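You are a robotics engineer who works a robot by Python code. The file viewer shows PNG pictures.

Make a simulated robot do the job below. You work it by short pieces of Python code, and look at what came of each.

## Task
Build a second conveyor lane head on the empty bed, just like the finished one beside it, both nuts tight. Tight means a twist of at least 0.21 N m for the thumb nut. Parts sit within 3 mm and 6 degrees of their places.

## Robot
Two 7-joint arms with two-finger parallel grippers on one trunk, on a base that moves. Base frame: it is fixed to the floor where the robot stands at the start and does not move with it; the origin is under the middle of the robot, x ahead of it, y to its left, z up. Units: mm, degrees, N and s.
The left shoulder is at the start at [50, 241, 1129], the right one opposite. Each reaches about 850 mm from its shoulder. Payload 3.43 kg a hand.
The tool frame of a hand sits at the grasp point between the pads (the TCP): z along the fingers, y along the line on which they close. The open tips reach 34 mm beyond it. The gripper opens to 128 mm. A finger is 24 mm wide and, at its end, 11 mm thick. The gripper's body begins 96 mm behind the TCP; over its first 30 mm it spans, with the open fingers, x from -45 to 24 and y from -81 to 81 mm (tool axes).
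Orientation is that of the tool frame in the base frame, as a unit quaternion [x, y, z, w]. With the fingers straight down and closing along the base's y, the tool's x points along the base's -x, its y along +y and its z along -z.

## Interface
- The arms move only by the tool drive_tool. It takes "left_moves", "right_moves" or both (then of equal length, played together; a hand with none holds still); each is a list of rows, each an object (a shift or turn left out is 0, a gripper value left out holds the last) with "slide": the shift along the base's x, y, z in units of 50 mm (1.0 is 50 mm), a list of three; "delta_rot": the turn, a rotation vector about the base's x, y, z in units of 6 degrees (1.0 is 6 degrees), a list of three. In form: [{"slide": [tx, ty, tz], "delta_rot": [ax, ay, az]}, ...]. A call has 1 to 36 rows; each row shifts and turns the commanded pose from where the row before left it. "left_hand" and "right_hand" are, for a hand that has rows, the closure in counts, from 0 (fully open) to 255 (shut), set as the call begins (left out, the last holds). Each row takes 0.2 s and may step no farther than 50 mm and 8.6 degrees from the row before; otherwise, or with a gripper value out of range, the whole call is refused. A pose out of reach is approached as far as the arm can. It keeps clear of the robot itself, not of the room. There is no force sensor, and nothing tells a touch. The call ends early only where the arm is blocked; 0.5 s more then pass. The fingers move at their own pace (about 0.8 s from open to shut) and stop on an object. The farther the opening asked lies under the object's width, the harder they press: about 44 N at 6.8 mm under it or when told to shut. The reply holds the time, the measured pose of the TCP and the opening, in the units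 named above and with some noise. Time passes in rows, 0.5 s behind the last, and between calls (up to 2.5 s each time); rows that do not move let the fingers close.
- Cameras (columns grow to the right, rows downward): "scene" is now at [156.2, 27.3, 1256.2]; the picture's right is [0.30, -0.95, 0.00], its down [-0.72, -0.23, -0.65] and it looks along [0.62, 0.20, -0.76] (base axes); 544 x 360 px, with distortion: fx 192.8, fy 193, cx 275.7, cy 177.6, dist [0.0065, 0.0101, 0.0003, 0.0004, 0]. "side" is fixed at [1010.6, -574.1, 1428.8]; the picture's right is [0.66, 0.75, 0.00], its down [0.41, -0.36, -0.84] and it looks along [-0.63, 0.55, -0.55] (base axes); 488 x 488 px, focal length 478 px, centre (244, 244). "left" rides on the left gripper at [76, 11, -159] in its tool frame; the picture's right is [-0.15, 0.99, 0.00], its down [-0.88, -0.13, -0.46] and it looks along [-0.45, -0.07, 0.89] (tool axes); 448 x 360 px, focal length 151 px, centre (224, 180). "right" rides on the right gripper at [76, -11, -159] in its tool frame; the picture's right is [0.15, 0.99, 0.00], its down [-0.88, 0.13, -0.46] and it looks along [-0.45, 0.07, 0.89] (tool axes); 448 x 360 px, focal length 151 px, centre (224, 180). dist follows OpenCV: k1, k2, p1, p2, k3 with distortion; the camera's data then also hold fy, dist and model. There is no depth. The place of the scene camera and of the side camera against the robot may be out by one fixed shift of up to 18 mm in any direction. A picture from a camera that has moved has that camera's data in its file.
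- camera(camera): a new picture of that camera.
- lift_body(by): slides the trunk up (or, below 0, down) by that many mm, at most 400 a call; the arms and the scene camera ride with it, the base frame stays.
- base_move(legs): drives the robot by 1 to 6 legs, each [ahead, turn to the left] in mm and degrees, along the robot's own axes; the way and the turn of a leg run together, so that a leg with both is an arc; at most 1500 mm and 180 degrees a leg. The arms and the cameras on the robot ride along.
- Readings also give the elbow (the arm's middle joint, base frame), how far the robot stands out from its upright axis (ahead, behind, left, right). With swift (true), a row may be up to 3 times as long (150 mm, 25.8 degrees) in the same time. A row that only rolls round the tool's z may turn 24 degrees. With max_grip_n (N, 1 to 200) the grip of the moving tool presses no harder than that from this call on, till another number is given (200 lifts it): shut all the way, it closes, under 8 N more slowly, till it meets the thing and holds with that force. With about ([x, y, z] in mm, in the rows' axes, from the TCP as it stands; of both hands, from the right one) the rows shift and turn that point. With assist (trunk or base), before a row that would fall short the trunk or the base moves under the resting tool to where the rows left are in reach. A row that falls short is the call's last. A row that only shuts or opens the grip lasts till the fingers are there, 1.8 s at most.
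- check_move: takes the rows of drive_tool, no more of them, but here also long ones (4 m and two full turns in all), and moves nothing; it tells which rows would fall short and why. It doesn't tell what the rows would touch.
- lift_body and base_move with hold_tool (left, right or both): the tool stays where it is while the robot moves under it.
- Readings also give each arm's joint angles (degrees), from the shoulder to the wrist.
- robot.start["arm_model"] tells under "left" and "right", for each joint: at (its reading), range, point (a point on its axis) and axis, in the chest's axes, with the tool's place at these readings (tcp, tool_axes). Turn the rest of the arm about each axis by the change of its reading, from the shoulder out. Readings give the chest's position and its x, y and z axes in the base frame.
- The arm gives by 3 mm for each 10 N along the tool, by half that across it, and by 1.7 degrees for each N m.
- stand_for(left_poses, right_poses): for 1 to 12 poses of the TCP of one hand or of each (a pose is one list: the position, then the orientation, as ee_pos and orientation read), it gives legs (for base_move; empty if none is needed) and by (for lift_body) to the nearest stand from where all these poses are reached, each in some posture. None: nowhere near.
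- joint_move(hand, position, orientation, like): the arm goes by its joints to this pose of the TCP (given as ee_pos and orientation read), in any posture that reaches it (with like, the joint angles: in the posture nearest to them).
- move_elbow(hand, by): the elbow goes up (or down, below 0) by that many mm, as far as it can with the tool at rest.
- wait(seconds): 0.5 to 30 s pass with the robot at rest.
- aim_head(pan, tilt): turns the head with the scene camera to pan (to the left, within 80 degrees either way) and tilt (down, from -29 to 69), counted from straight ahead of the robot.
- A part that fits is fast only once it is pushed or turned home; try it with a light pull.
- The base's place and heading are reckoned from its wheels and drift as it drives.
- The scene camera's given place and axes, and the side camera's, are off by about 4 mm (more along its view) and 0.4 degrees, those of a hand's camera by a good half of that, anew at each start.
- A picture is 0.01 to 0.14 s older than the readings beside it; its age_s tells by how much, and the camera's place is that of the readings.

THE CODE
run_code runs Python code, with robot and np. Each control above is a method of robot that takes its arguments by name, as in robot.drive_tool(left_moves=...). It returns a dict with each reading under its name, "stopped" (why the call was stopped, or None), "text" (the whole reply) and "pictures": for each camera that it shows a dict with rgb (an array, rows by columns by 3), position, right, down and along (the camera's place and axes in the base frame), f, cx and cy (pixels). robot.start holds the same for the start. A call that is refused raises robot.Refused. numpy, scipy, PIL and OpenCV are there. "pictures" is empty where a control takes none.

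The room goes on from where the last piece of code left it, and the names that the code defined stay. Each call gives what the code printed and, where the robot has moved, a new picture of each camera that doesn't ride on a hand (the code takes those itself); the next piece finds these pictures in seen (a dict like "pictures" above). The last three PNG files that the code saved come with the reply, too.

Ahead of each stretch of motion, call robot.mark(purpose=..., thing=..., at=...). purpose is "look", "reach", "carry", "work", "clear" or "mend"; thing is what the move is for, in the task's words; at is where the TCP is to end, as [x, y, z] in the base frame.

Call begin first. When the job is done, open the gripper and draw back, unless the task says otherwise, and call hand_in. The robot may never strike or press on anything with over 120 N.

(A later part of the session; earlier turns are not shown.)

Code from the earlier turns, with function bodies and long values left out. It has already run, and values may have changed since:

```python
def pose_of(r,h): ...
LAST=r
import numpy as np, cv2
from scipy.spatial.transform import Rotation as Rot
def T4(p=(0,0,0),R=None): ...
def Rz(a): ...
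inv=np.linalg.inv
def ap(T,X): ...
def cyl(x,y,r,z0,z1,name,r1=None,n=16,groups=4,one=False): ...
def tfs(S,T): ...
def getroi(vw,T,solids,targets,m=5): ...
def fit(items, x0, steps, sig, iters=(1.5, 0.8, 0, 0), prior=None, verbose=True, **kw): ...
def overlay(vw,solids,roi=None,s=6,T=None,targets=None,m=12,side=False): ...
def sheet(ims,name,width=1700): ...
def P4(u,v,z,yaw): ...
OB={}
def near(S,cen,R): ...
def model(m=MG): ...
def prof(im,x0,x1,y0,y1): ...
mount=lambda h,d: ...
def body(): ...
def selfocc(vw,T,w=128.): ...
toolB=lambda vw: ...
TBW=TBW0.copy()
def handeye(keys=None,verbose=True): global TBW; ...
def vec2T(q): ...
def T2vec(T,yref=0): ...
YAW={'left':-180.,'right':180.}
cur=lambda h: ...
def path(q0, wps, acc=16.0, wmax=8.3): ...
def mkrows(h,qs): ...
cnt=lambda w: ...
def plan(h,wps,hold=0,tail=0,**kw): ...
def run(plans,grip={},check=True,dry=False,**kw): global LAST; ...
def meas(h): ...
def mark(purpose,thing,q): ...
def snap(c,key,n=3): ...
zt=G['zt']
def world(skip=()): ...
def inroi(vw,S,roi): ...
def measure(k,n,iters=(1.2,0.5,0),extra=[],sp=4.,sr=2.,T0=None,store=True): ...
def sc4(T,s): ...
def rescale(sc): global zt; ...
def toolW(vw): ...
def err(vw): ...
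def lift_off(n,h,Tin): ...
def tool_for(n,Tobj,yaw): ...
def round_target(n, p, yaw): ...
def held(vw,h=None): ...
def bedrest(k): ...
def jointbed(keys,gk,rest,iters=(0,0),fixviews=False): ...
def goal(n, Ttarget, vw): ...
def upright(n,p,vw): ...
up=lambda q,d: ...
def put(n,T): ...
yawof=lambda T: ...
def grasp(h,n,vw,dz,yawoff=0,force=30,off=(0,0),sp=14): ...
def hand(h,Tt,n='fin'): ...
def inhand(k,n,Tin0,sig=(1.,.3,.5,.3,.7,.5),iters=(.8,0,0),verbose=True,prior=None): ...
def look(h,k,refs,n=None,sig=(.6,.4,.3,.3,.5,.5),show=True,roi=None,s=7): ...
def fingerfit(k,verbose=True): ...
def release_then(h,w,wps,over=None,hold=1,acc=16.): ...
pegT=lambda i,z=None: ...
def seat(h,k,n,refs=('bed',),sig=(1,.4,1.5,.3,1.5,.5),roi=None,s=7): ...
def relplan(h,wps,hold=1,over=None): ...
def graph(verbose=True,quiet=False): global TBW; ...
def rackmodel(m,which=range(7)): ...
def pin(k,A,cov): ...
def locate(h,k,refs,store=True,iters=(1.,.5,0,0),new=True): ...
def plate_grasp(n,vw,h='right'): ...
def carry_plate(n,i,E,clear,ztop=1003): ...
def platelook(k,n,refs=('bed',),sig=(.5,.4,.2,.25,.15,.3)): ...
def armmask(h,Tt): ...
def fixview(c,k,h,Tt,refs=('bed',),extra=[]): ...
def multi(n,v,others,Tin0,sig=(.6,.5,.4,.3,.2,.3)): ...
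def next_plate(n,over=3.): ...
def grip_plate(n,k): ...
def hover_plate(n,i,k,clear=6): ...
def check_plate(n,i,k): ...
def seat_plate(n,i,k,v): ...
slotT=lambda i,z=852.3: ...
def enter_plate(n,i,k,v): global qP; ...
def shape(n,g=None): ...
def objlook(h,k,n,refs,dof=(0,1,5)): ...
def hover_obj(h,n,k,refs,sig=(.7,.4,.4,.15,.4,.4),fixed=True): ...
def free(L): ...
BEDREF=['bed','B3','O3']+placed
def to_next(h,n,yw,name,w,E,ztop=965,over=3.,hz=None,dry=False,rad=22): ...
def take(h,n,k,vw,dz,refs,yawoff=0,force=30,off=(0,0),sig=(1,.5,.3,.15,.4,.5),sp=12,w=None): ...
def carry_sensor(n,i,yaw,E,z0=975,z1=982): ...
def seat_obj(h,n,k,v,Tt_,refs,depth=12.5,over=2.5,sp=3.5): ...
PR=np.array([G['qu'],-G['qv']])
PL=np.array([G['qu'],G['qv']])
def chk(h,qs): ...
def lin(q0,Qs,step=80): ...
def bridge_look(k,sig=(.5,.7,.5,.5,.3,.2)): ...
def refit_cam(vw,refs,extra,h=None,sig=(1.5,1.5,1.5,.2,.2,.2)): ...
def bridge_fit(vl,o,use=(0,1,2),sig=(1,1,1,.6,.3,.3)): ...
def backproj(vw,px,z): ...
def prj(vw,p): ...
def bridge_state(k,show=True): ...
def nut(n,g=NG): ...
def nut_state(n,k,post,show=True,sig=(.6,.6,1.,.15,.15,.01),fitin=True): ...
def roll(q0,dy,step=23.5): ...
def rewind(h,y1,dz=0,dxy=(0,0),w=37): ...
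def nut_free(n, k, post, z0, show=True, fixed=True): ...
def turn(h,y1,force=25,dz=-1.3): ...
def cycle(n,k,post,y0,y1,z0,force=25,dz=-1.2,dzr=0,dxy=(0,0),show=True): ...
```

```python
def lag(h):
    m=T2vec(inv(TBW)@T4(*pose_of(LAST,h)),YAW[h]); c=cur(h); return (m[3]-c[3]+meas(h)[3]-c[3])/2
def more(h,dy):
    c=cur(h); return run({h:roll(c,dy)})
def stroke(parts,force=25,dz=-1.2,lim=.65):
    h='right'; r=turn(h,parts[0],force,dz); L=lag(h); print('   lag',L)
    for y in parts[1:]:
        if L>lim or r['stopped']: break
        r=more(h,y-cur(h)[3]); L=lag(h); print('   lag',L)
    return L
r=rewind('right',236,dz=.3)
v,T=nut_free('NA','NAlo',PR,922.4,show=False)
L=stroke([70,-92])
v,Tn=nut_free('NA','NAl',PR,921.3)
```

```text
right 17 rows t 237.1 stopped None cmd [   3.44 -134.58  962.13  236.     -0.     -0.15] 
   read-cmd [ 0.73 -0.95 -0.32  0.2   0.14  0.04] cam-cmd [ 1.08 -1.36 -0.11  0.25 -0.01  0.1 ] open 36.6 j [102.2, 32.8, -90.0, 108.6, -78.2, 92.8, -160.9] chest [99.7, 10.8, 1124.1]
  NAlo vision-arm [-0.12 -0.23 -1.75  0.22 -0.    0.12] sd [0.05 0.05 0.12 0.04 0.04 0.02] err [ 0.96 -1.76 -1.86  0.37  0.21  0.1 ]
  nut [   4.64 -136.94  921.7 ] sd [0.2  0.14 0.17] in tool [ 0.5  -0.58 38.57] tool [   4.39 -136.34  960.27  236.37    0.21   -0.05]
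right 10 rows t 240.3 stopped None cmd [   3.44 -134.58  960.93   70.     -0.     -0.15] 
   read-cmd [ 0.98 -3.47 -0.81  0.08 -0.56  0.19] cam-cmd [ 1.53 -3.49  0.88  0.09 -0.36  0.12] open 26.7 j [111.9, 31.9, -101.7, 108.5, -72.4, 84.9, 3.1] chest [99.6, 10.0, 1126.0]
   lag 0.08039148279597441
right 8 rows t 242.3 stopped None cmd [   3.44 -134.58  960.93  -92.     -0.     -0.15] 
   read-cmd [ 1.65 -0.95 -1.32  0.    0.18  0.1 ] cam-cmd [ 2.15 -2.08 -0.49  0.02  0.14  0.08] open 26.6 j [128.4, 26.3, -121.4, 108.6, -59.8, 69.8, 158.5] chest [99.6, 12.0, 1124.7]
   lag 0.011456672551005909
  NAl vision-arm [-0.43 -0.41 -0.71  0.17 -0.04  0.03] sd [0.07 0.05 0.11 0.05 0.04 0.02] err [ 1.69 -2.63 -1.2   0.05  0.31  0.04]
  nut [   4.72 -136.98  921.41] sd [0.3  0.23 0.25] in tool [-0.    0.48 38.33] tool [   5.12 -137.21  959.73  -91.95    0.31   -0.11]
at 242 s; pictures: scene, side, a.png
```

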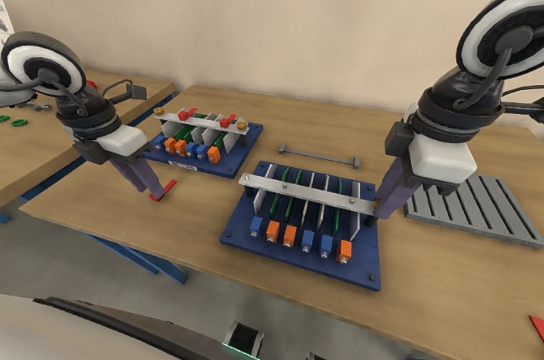

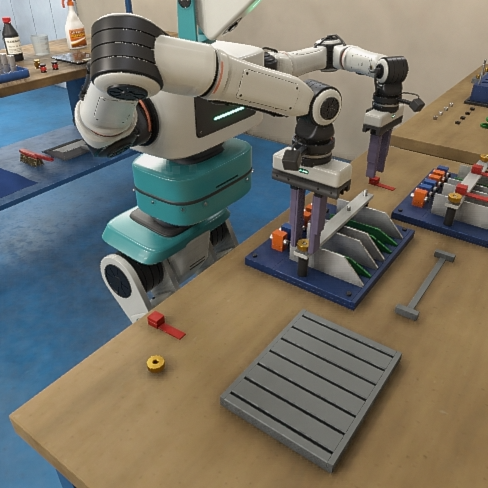

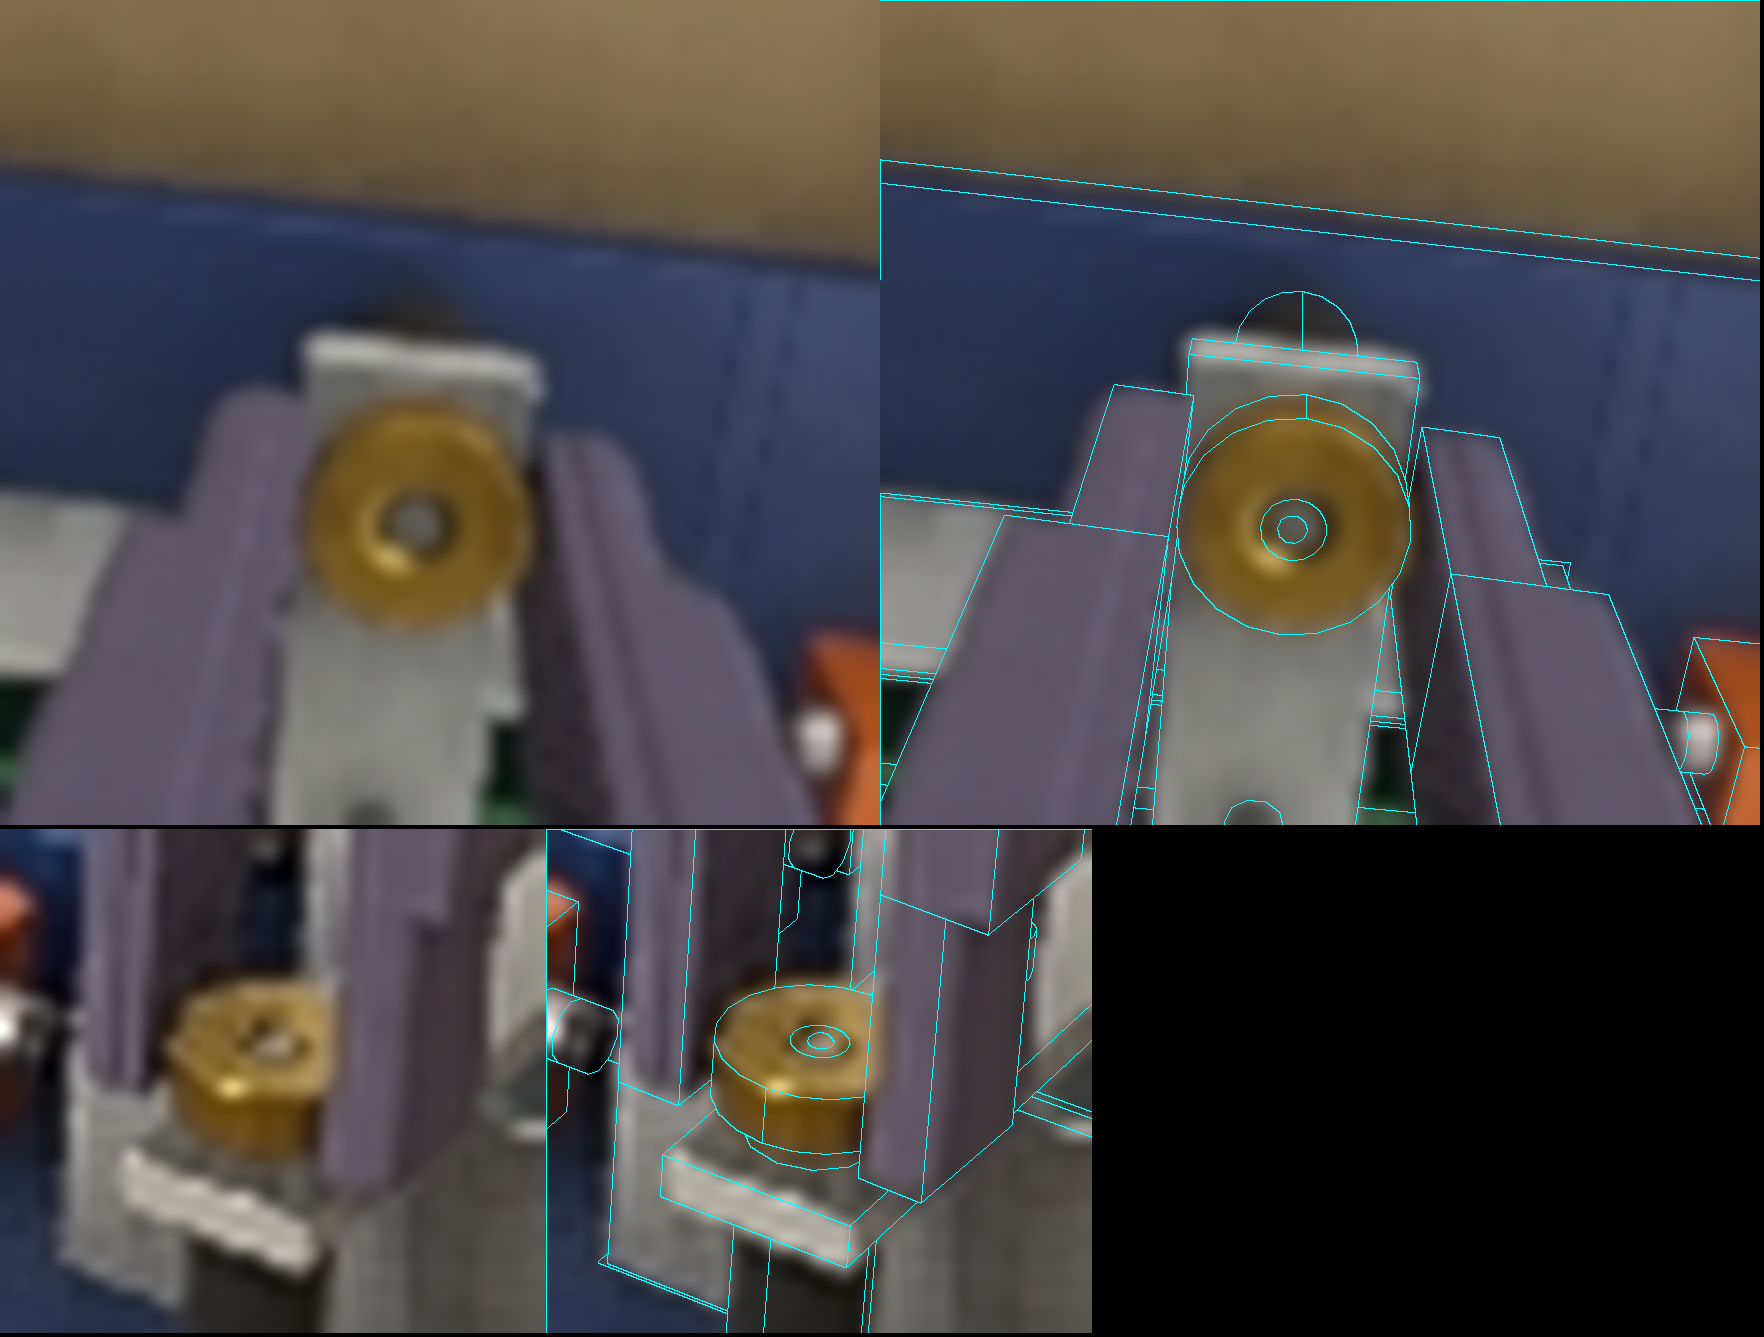

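```python
r=rewind('right',236,dz=0)
v,T=nut_free('NA','NAmo',PR,921.3,show=False)
L=stroke([150,70,-10,-92],dz=-.7)
v,Tn=nut_free('NA','NAm',PR,920.5)
```

```text
right 17 rows t 246.5 stopped None cmd [   3.44 -134.58  960.93  236.     -0.     -0.15] 
   read-cmd [ 1.27  0.06 -1.02  0.35  0.29 -0.02] cam-cmd [ 0.18 -2.88 -0.63  0.35  0.33 -0.01] open 36.9 j [101.5, 33.1, -89.5, 109.1, -78.9, 92.9, -160.7] chest [100.2, 11.0, 1125.8]
  NAmo vision-arm [-0.05  0.57 -0.94  0.   -0.19  0.02] sd [0.06 0.06 0.13 0.04 0.05 0.02] err [-0.02 -2.32 -1.56  0.37  0.33 -0.2 ]
  nut [   4.62 -136.95  920.17] sd [0.41 0.17 0.2 ] in tool [-0.3  -0.96 39.2 ] tool [   3.41 -136.9   959.37  236.37    0.33   -0.35]
right 6 rows t 249.0 stopped None cmd [   3.44 -134.58  960.23  150.     -0.     -0.15] 
   read-cmd [ 1.73 -3.33 -0.31  0.11 -0.32 -0.17] cam-cmd [ 1.46 -1.44 -0.48  0.14 -0.26 -0.13] open 26.7 j [106.1, 32.6, -95.2, 109.0, -76.6, 89.2, -75.2] chest [99.8, 11.7, 1126.7]
   lag 0.12436754884794254
right 5 rows t 250.3 stopped None cmd [   3.44 -134.58  960.23   70.     -0.     -0.15] 
   read-cmd [ 1.17 -3.51 -0.51  0.16 -0.19  0.  ] cam-cmd [ 1.97 -1.93 -0.37  0.25 -0.2   0.03] open 26.7 j [111.7, 32.0, -101.5, 108.8, -72.7, 84.7, 3.2] chest [100.6, 11.2, 1124.8]
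   lag 0.20459231314862336
right 5 rows t 251.7 stopped None cmd [   3.44 -134.58  960.23  -10.     -0.     -0.15] 
   read-cmd [ 1.85 -3.26 -0.71  0.68 -0.   -0.15] cam-cmd [ 2.88 -2.67 -2.25  0.56 -0.02 -0.19] open 26.6 j [118.6, 30.5, -109.7, 109.0, -68.3, 78.5, 80.7] chest [100.7, 11.4, 1124.9]
   lag 0.623467777653957
right 5 rows t 253.1 stopped None cmd [   3.44 -134.58  960.23  -92.     -0.     -0.15] 
   read-cmd [ 1.21 -0.65 -1.22  0.58 -0.05  0.21] cam-cmd [ 1.65 -1.3  -1.6   0.73 -0.17  0.06] open 27.2 j [127.3, 26.5, -120.3, 108.6, -60.9, 70.6, 158.7] chest [100.5, 11.6, 1124.4]
   lag 0.6525251812229556
  NAm vision-arm [-0.02 -0.22 -0.27  0.16 -0.07  0.03] sd [0.06 0.05 0.11 0.05 0.04 0.03] err [ 1.57 -1.65 -1.88  0.76 -0.01 -0.01]
  nut [   4.49 -137.2   920.6 ] sd [0.23 0.17 0.21] in tool [ 0.97  0.6  37.75] tool [   5.01 -136.24  958.35  -91.24   -0.01   -0.16]
at 253 s; pictures: scene, side, a.png
```

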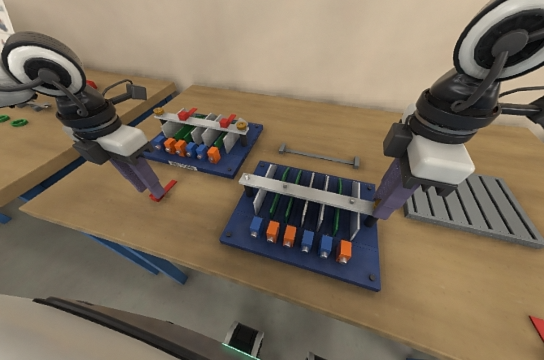

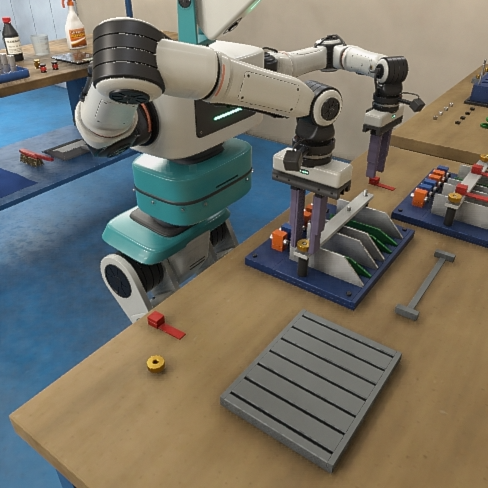

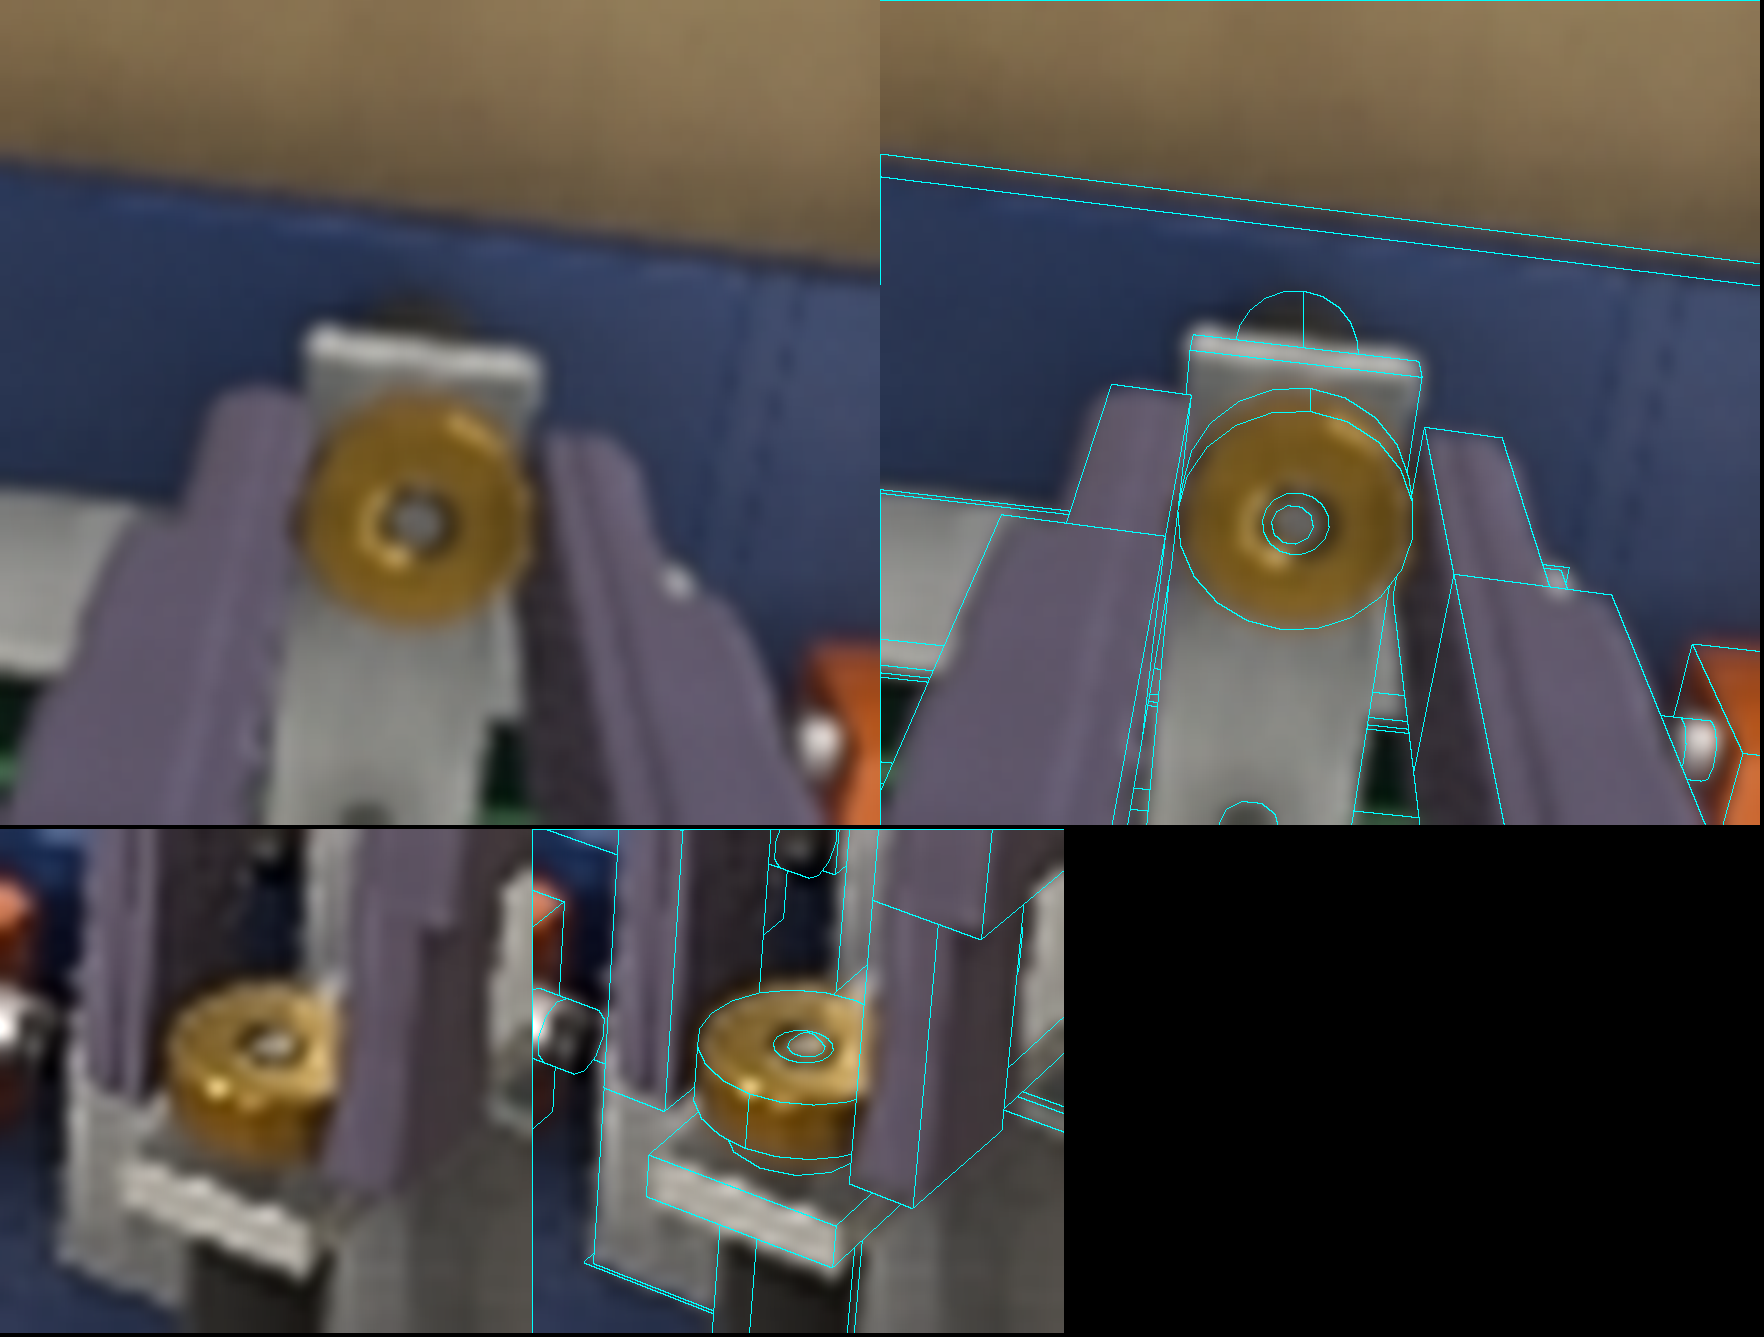

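```python
c=cur('right')
qs=[c]+[c+np.array([0,0,0,-x,0,0]) for x in (4,9,14,18)]
r=run({'right':qs},grip={'right':0},max_grip_n=42)
if r is not None:
    print('lag',lag('right')); v,Tn=nut_free('NA','NAn',PR,920.5)
```

```text
right 5 rows t 254.4 stopped None cmd [   3.44 -134.58  960.23 -110.     -0.     -0.15] 
   read-cmd [ 1.68 -0.86 -1.22  0.97  0.08 -0.25] cam-cmd [ 1.87 -1.37 -1.65  0.95  0.15 -0.2 ] open 26.8 j [134.4, 22.4, -129.0, 109.0, -54.0, 63.6, 172.0] chest [99.6, 11.2, 1123.7]
lag 0.9620084965050353
  NAn vision-arm [-0.06 -0.36 -0.28 -0.02 -0.12  0.06] sd [0.05 0.05 0.11 0.04 0.04 0.02] err [ 1.72 -1.72 -1.93  1.01  0.13 -0.32]
  nut [   4.68 -137.13  919.88] sd [0.27 0.16 0.18] in tool [ 1.13  0.45 38.41] tool [   5.16 -136.3   958.3  -108.99    0.13   -0.47]
at 254 s; pictures: scene, side, a.png
```

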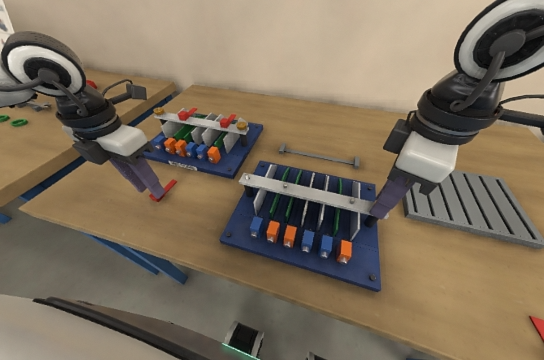

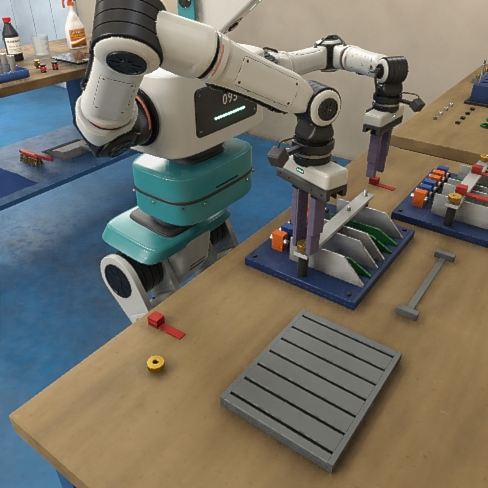

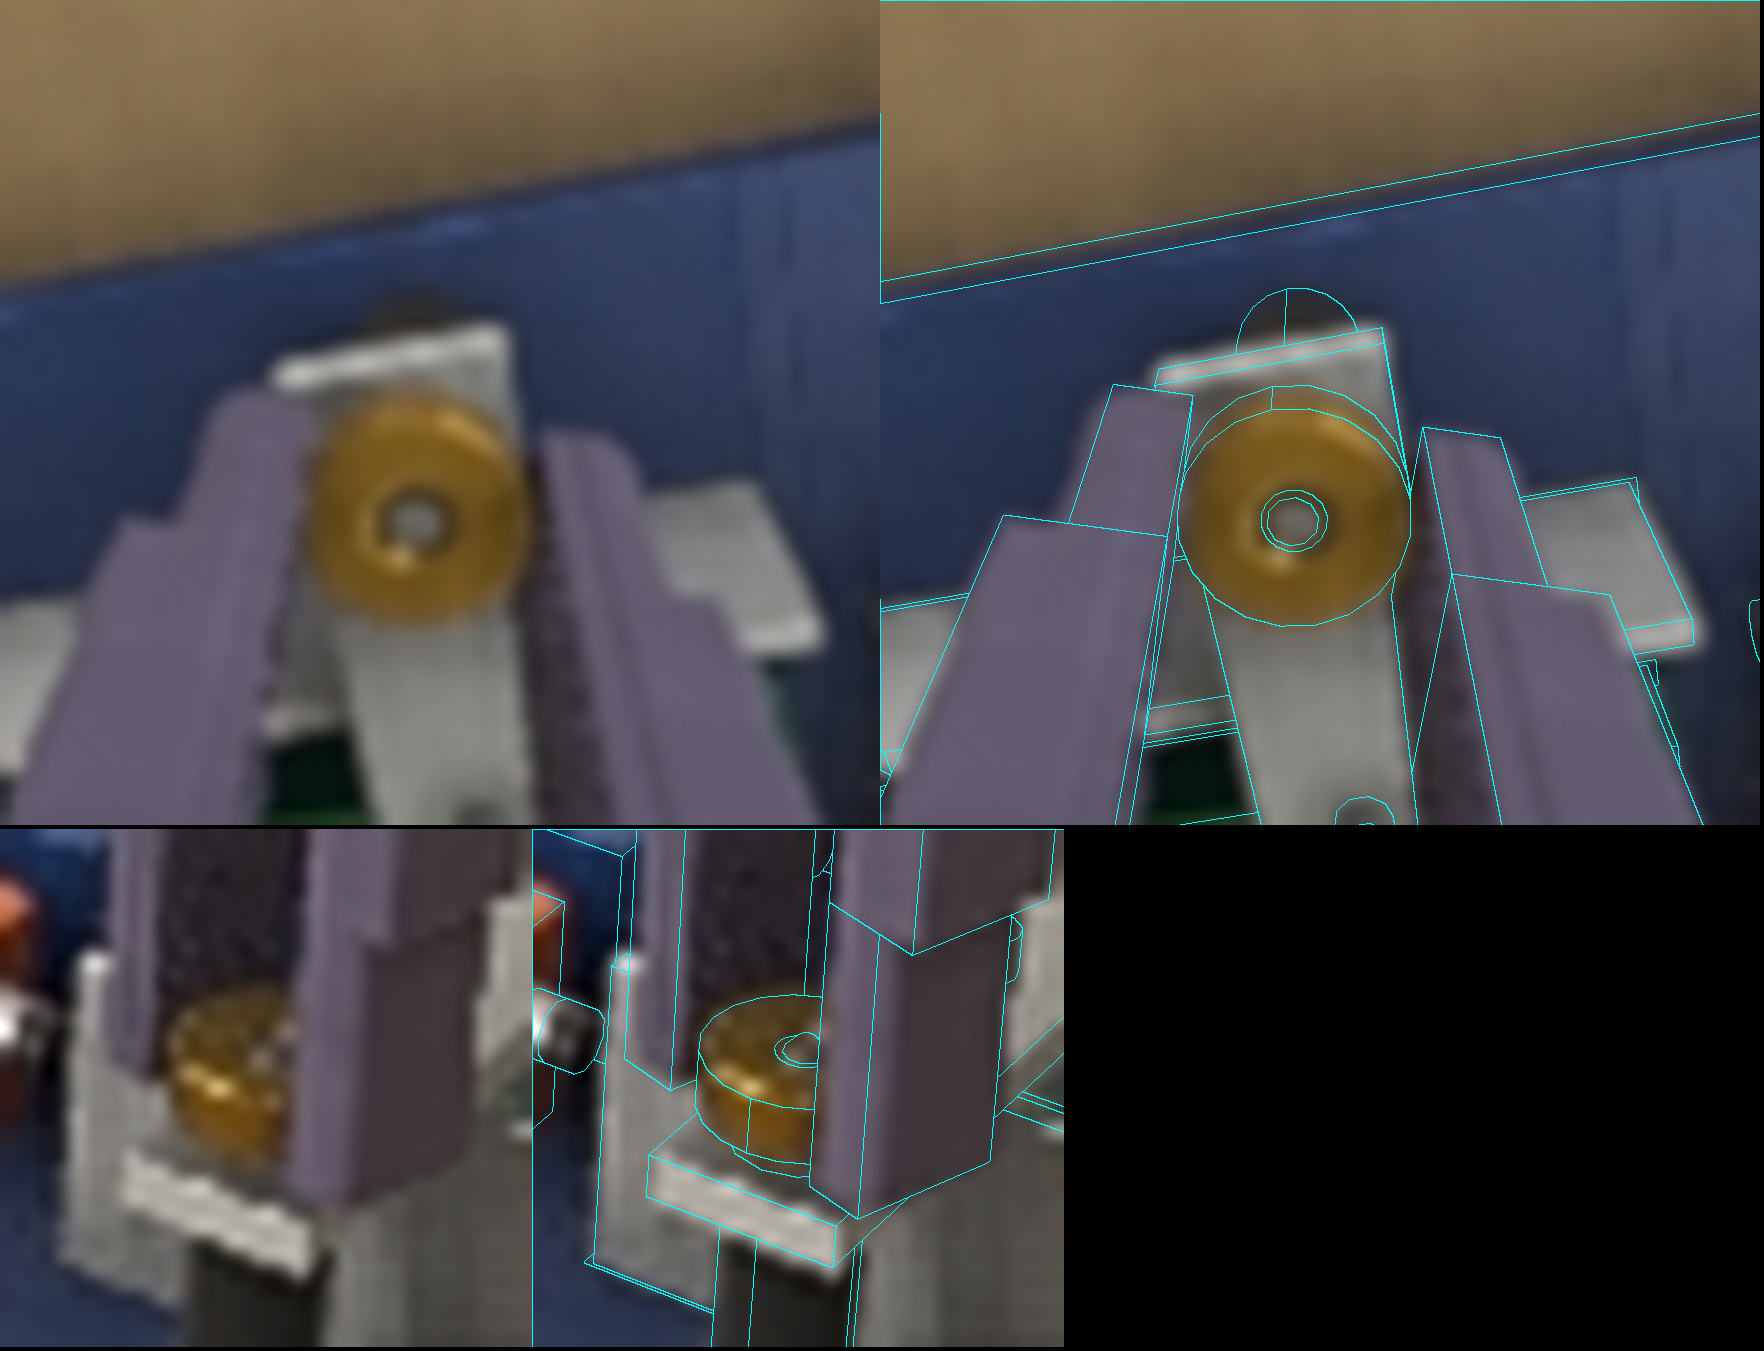

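```python
put('NA',P4(4.8,-137.05,920.3,0)); BEDREF.append('NA')
pn=OB['NB']['T'][:3,3]; c=cur('right')
def chk2(h,qs):
    rows,_=mkrows(h,qs); return robot.check_move(**{h+'_moves':rows})['text']
for y0 in (250,265):
  for y1 in (y0-320,):
    qs=lin(c,[np.r_[c[:2],985,c[3]],[pn[0],pn[1],985,40],[pn[0],pn[1],884,60],[pn[0],pn[1]+20,990,80],[PL[0],PL[1],990,y0],[PL[0],PL[1],962,y0]],step=130)
    print(y0,len(qs),chk2('right',qs))
    qs=lin(c,[np.r_[c[:2],990,c[3]],[PL[0],PL[1],990,y0],[PL[0],PL[1],962,y0],[PL[0],PL[1],962,y1]],step=130)
    print(y0,y1,len(qs),chk2('right',qs))
```

```text
250 13 right hand would fall short: row 12, 13 (row 12: the arm would meet the robot's body; short by 6.0 mm and 2.0 degrees; the last pose is in reach with the trunk moved by 50.0 mm; with assist the robot looks for a place from which the rows are in reach)
250 -70 19 right hand would fall short: row 10, 11, 12, 13, 14, 15, 16, 17, 18, 19 (row 10: the arm would meet the robot's body; short by 6.0 mm and 7.0 degrees; the last pose is in reach with the trunk moved by 50.0 mm; with assist the robot looks for a place from which the rows are in reach)
265 13 right hand would fall short: row 12, 13 (row 12: joint 7 at its end (1 is at the shoulder); short by 32.0 mm and 10.0 degrees; the last pose is in reach with the trunk moved by 50.0 mm; with assist the robot looks for a place from which the rows are in reach)
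265 -55 20 right hand would fall short: row 11, 12, 13, 14, 15, 16, 17, 18, 19, 20 (row 11: joint 7 at its end (1 is at the shoulder); short by 10.0 mm and 13.0 degrees; the last pose is in reach with the trunk moved by 50.0 mm; with assist the robot looks for a place from which the rows are in reach)
at 254 s; pictures: scene, side
```

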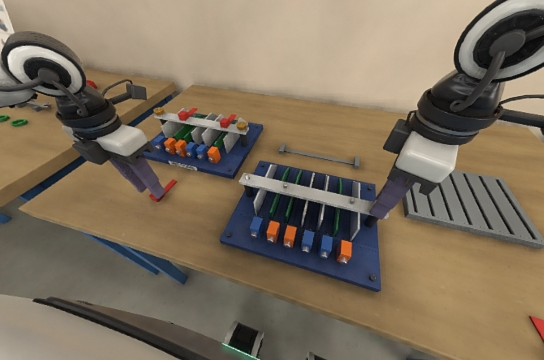

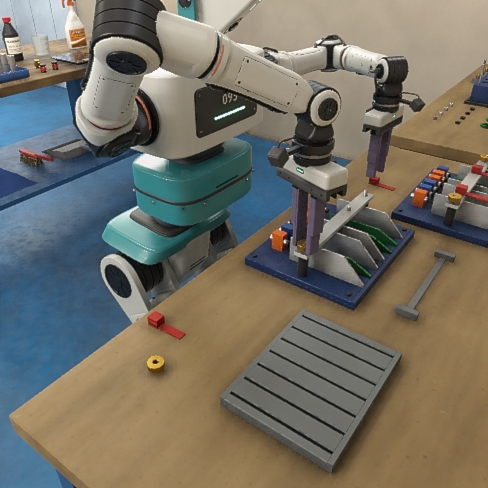

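```python
for y0 in (0,100,180,220,235):
    qs=lin(c,[np.r_[c[:2],985,c[3]],[pn[0],pn[1],985,40],[pn[0],pn[1],884,60],[pn[0],pn[1]+20,990,80],[PL[0],PL[1],985,y0],[PL[0],PL[1],958,y0]],step=130)
    print(y0,len(qs),chk2('right',qs))
def poseB(q):
    T=TBW@vec2T(np.r_[q,0,0][:6].astype(float)); return list(map(float,T[:3,3]))+list(map(float,Rot.from_matrix(T[:3,:3]).as_quat()))
print(robot.stand_for(right_poses=[poseB([PL[0],PL[1],z,y]) for z in (958,985) for y in (235,150,60,-30,-80)])['text'])
print(robot.stand_for(right_poses=[poseB([PL[0],PL[1],z,y]) for z in (958,985) for y in (235,60,-80)]+[poseB([pn[0],pn[1],884,60]),poseB([-138.9,-389,884,0]),poseB([5,-85,960,0])])['text'])
# the same rows with the trunk 50 higher = the path 50 lower
for dz in (30,50,80):
    qs=lin(c,[np.r_[c[:2],985,c[3]],[pn[0],pn[1],985-dz,40],[pn[0],pn[1],884-dz,60],[pn[0],pn[1]+20,990-dz,80],[PL[0],PL[1],990-dz,235],[PL[0],PL[1],958-dz,235],[PL[0],PL[1],958-dz,-85]],step=130)
    print(dz,len(qs),chk2('right',qs))
print(LAST['text'])
```

```text
0 13 right hand would fall short: row 12 (row 12: the arm would meet the robot's body; short by 26.0 mm and 4.0 degrees; the last pose is in reach with the trunk moved by 50.0 mm; with assist the robot looks for a place from which the rows are in reach)
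100 13 right hand would fall short: row 12, 13 (row 12: the arm would meet the robot's body; short by 15.0 mm and 1.0 degrees; the last pose is in reach with the trunk moved by 50.0 mm; with assist the robot looks for a place from which the rows are in reach)
180 13 right hand would fall short: row 12, 13 (row 12: the arm would meet the robot's body; short by 10.0 mm and 2.0 degrees; no clear posture reaches the last pose from here; it does with the tool turned by [8.0, 13.0, 0.0] degrees about the base axes; with assist the robot looks for a place from which the rows are in reach)
220 13 right hand would fall short: row 12, 13 (row 12: the arm would meet the robot's body; short by 6.0 mm and 1.0 degrees; the last pose is in reach with the trunk moved by 50.0 mm; with assist the robot looks for a place from which the rows are in reach)
235 13 right hand would fall short: row 12, 13 (row 12: the arm would meet the robot's body; short by 6.0 mm and 2.0 degrees; no clear posture reaches the last pose from here; it does with the base 100.0 mm ahead and 0.0 to the left; it does with the tool turned by [6.0, 14.0, 0.0] degrees about the base axes; with assist the robot looks for a place from which the rows are in reach)
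legs: [[0.0, 45.0], [106.1, 0.0], [0.0, -45.0]]
by: 0.0
legs: [[0.0, 45.0], [106.1, 0.0], [0.0, -45.0]]
by: 0.0
30 21 right hand would fall short: row 15, 16, 17, 18, 19, 20, 21 (row 15: the arm would meet the robot's body; short by 0.0 mm and 12.0 degrees; another posture of the arm reaches the last pose; with assist the robot looks for a place from which the rows are in reach)
50 21 every row is in reach
80 21 every row is in reach
time_s: 254.4
left_ee_pos: [345.3, 462.0, 912.2]
left_orientation: [0.997, 0.077, -0.001, 0.0]
left_opening: 38.0
left_joint angles: [88.3, 87.7, -83.5, 124.1, -87.3, 94.2, 33.1]
left_elbow: [68.9, 567.2, 1128.2]
right_ee_pos: [520.2, -6.3, 963.2]
right_orientation: [-0.668, 0.744, -0.001, 0.004]
right_opening: 26.8
right_joint angles: [134.4, 22.4, -129.0, 109.0, -54.0, 63.6, 172.0]
right_elbow: [436.1, -268.6, 1318.3]
right joints allow a turn about the tool's z of: [10.0, -360.0]
trunk travel left (down, up): [-295.0, 106.0]
robot x, y, heading: [95.0, 15.3, 12.1]
stands out: [475.0, 280.0, 612.0, 413.0]
chest position: [99.6, 11.2, 1123.7]
chest axes: [[0.9777, 0.21, -0.0001], [-0.21, 0.9777, -0.0003], [0.0001, 0.0003, 1.0]]
head pan, tilt: [17.6, 49.1]
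at 254 s; pictures: scene, side
```

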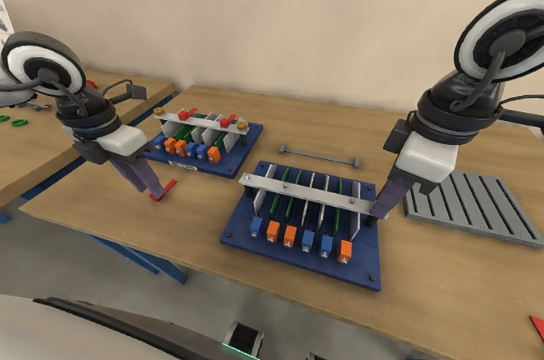

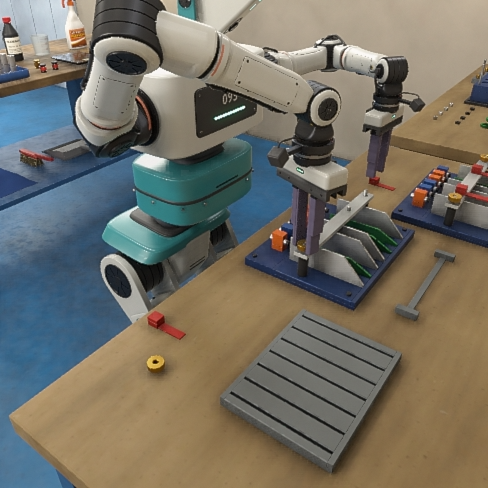

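```python
pf=OB['FL']['T'][:3,3]; pfr=OB['FR']['T'][:3,3]
for dz in (60,80,95):
  for ex in (0,15,30):
    qs=lin(c,[np.r_[c[:2],985,c[3]],[pn[0],pn[1],985-dz,40],[pn[0],pn[1],882-dz,60],[pn[0],pn[1]+20,990-dz,80],[PL[0],PL[1]+ex,992-dz,235],[PL[0],PL[1]+ex,958-dz,235],[PL[0],PL[1]+ex,958-dz,-95],[PL[0],PL[1]+ex,990-dz,-95]],step=130)
    print(dz,ex,len(qs),chk2('right',qs)[:150])
  print('left',chk2('left',lin(cur('left'),[[pf[0],pf[1],882-dz,-4]])))
```

```text
60 0 23 right hand would fall short: row 23 (row 23: the arm would meet the robot's body; short by 30.0 mm and 3.0 degrees; another posture of the arm reaches
60 15 23 right hand would fall short: row 12, 13, 14, 15, 16, 17, 18, 19, 20, 21, 22, 23 (row 12: the arm would meet the robot's body; short by 15.0 mm and 4.0
60 30 23 right hand would fall short: row 12, 13, 14, 15, 16, 17, 18, 19, 20, 21, 22, 23 (row 12: the arm would meet the robot's body; short by 29.0 mm and 8.0
left every row is in reach
80 0 23 right hand would fall short: row 23 (row 23: the arm would meet the robot's body; short by 32.0 mm and 3.0 degrees; another posture of the arm reaches
80 15 23 right hand would fall short: row 12, 13, 14, 15, 16, 17, 18, 19, 20, 21, 22, 23 (row 12: the arm would meet the robot's body; short by 14.0 mm and 4.0
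80 30 23 right hand would fall short: row 12, 13, 14, 15, 16, 17, 18, 19, 20, 21, 22, 23 (row 12: the arm would meet the robot's body; short by 29.0 mm and 8.0
left every row is in reach
95 0 23 right hand would fall short: row 23 (row 23: the arm would meet the robot's body; short by 29.0 mm and 2.0 degrees; another posture of the arm reaches
95 15 23 right hand would fall short: row 12, 13, 14, 15, 16, 17, 18, 19, 20, 21, 22, 23 (row 12: the arm would meet the robot's body; short by 14.0 mm and 4.0
95 30 23 right hand would fall short: row 12, 13, 14, 15, 16, 17, 18, 19, 20, 21, 22, 23 (row 12: the arm would meet the robot's body; short by 29.0 mm and 8.0
left every row is in reach
at 254 s; pictures: scene, side
```

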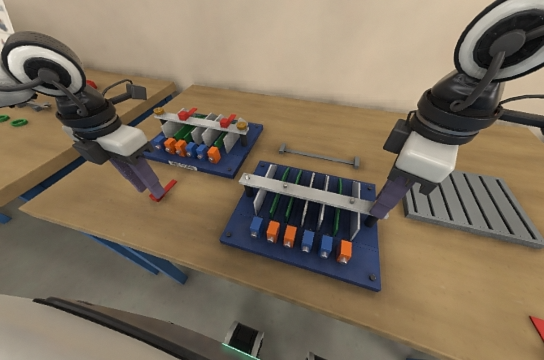

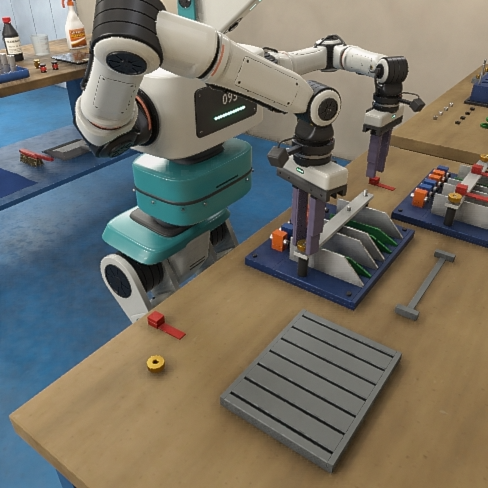

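```python
s_=snap('side','sideT',4); sc=snap('scene','sceneT',4)
RC=ap(inv(TBW),np.array([95.0,15.3,0])); print('robot axis in W',RC)
circ=[cyl(RC[0],RC[1],r_,z_,z_+.5,'c%d'%z_,n=24) for r_,z_ in ((170,845),)]
sheet([overlay(s_,[],roi=(60,100,300,380),s=4),overlay(sc,[],roi=(0,180,544,360),s=3)],'a.png',1700)
for px in ((20,412),(130,325),(245,236)): print('table edge',backproj(s_,px,zt))
def turned(q,a):
    q=np.r_[q,0,0][:6].astype(float); p=RC[:2]+(Rz(-a)[:2,:2]@(q[:2]-RC[:2])); return np.r_[p,q[2],q[3]-a,0,0]
for a in (8,10,12):
    Q=[np.r_[c[:2],985,c[3]],[pn[0],pn[1],985,40],[pn[0],pn[1],882,60],[pn[0],pn[1]+20,990,80]]+[turned(q,a) for q in ([PL[0],PL[1]+20,995,240],[PL[0],PL[1]+20,958,240],[PL[0],PL[1]+20,958,-85],[PL[0],PL[1]+20,995,-85],[pfr[0],pfr[1],985,0],[pfr[0],pfr[1],882,0],[pfr[0],pfr[1],985,0],[5,-85,985,0],[5,-85,958,0])]
    qs=lin(c,Q,step=160); print(a,len(qs),chk2('right',qs[:36])[:300])
```

```text
robot axis in W [-405.62  -20.47   -3.85]
table edge [-165.14 -635.79  845.42]
table edge [-174.06 -418.96  845.42]
table edge [-183.98  -65.22  845.42]
8 32 every row is in reach
10 32 right hand would fall short: row 27 (row 27: joint 4 at its end (1 is at the shoulder); short by 23.0 mm and 0.0 degrees; another posture of the arm reaches the last pose; with assist the robot looks for a place from which the rows are in reach)
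12 32 right hand would fall short: row 26, 27, 28 (row 26: joint 4 at its end (1 is at the shoulder); short by 129.0 mm and 19.0 degrees; another posture of the arm reaches the last pose; with assist the robot looks for a place from which the rows are in reach)
at 254 s; pictures: scene, side, a.png
```

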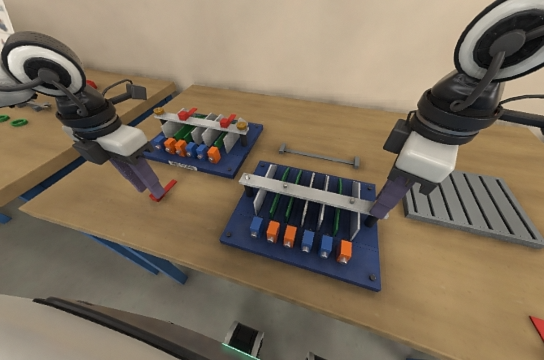

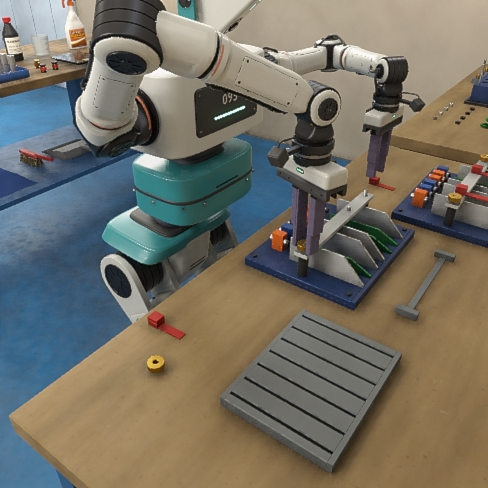

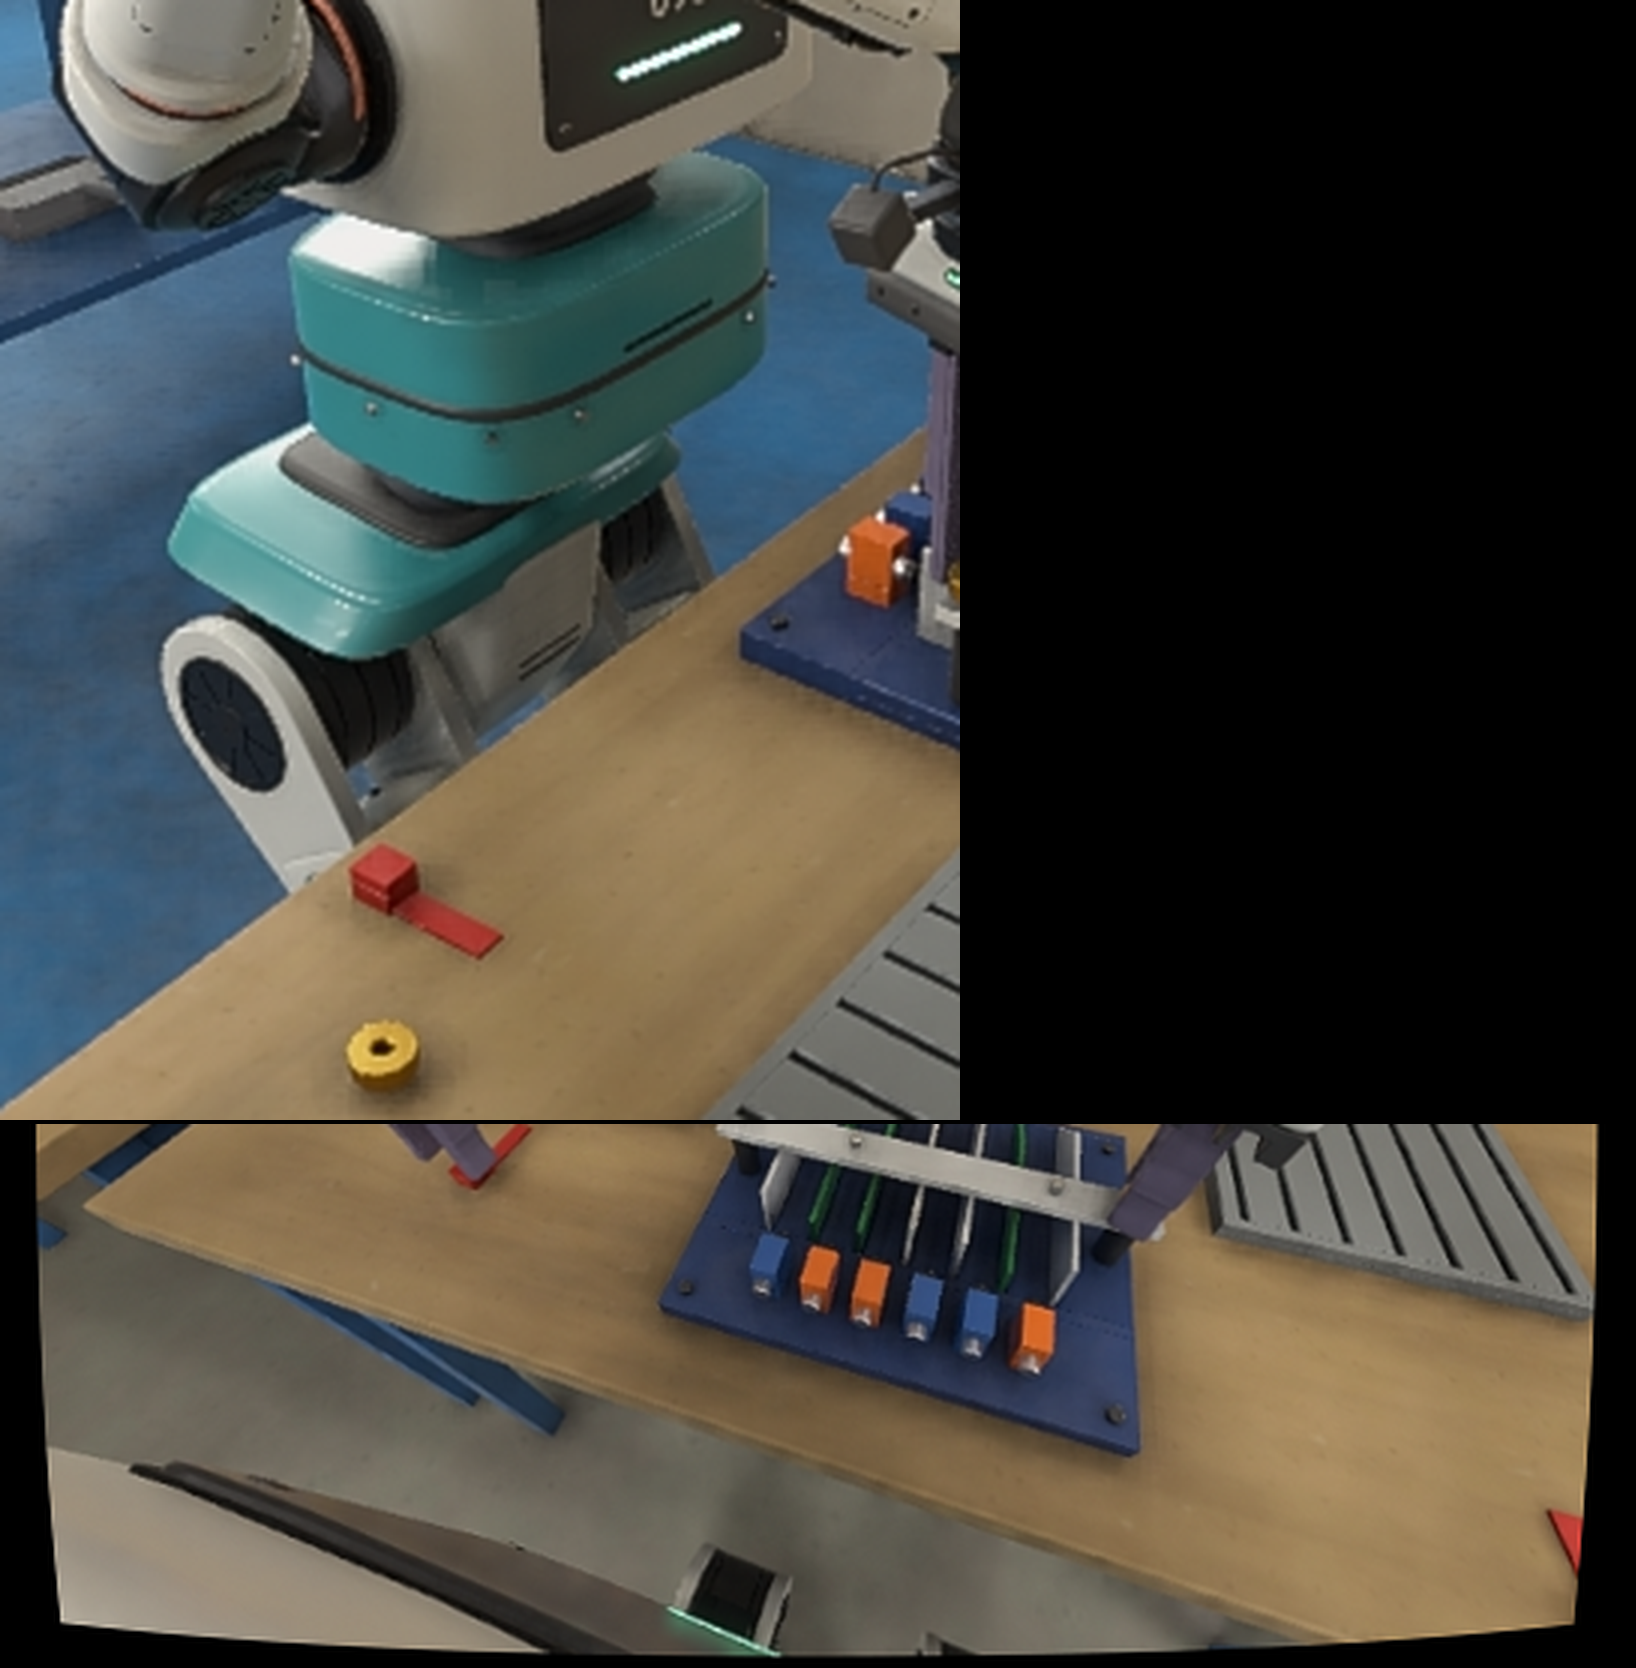

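```python
def turned(q,a,b=0):
    q=np.r_[q,0,0][:6].astype(float); sh=b*np.array([np.cos(np.radians(a/2)),np.sin(np.radians(a/2))]); p=RC[:2]+(Rz(-a)[:2,:2]@(q[:2]-RC[:2]-sh)); return np.r_[p,q[2],q[3]-a,0,0]
for a,b,ex in ((7,-30,20),(8,-30,35),(9,-30,45),(10,-30,45),(11,-30,45)):
    Q=[np.r_[c[:2],985,c[3]],[pn[0],pn[1],985,40],[pn[0],pn[1],882,60],[pn[0],pn[1]+20,990,80]]+[turned(q,a,b) for q in ([PL[0],PL[1]+ex,995,240],[PL[0],PL[1]+ex,958,240],[PL[0],PL[1]+ex,958,-85],[PL[0],PL[1]+ex,995,-85],[pfr[0],pfr[1],985,0],[pfr[0],pfr[1],882,0],[pfr[0],pfr[1],985,0],[5,-85,985,0],[5,-85,958,0])]
    qs=lin(c,Q,step=160); print(a,b,ex,len(qs),chk2('right',qs[:36])[:200])
```

```text
7 -30 20 32 every row is in reach
8 -30 35 32 right hand would fall short: row 22 (row 22: the arm would meet the robot's body; short by 22.0 mm and 0.0 degrees; another posture of the arm reaches the last pose; with assist the robot looks for a 
9 -30 45 32 right hand would fall short: row 11, 22 (row 11: the arm would meet the robot's body; short by 3.0 mm and 1.0 degrees; another posture of the arm reaches the last pose; with assist the robot looks for
10 -30 45 32 right hand would fall short: row 22 (row 22: the arm would meet the robot's body; short by 9.0 mm and 0.0 degrees; another posture of the arm reaches the last pose; with assist the robot looks for a p
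11 -30 45 32 every row is in reach
at 254 s; pictures: scene, side
```

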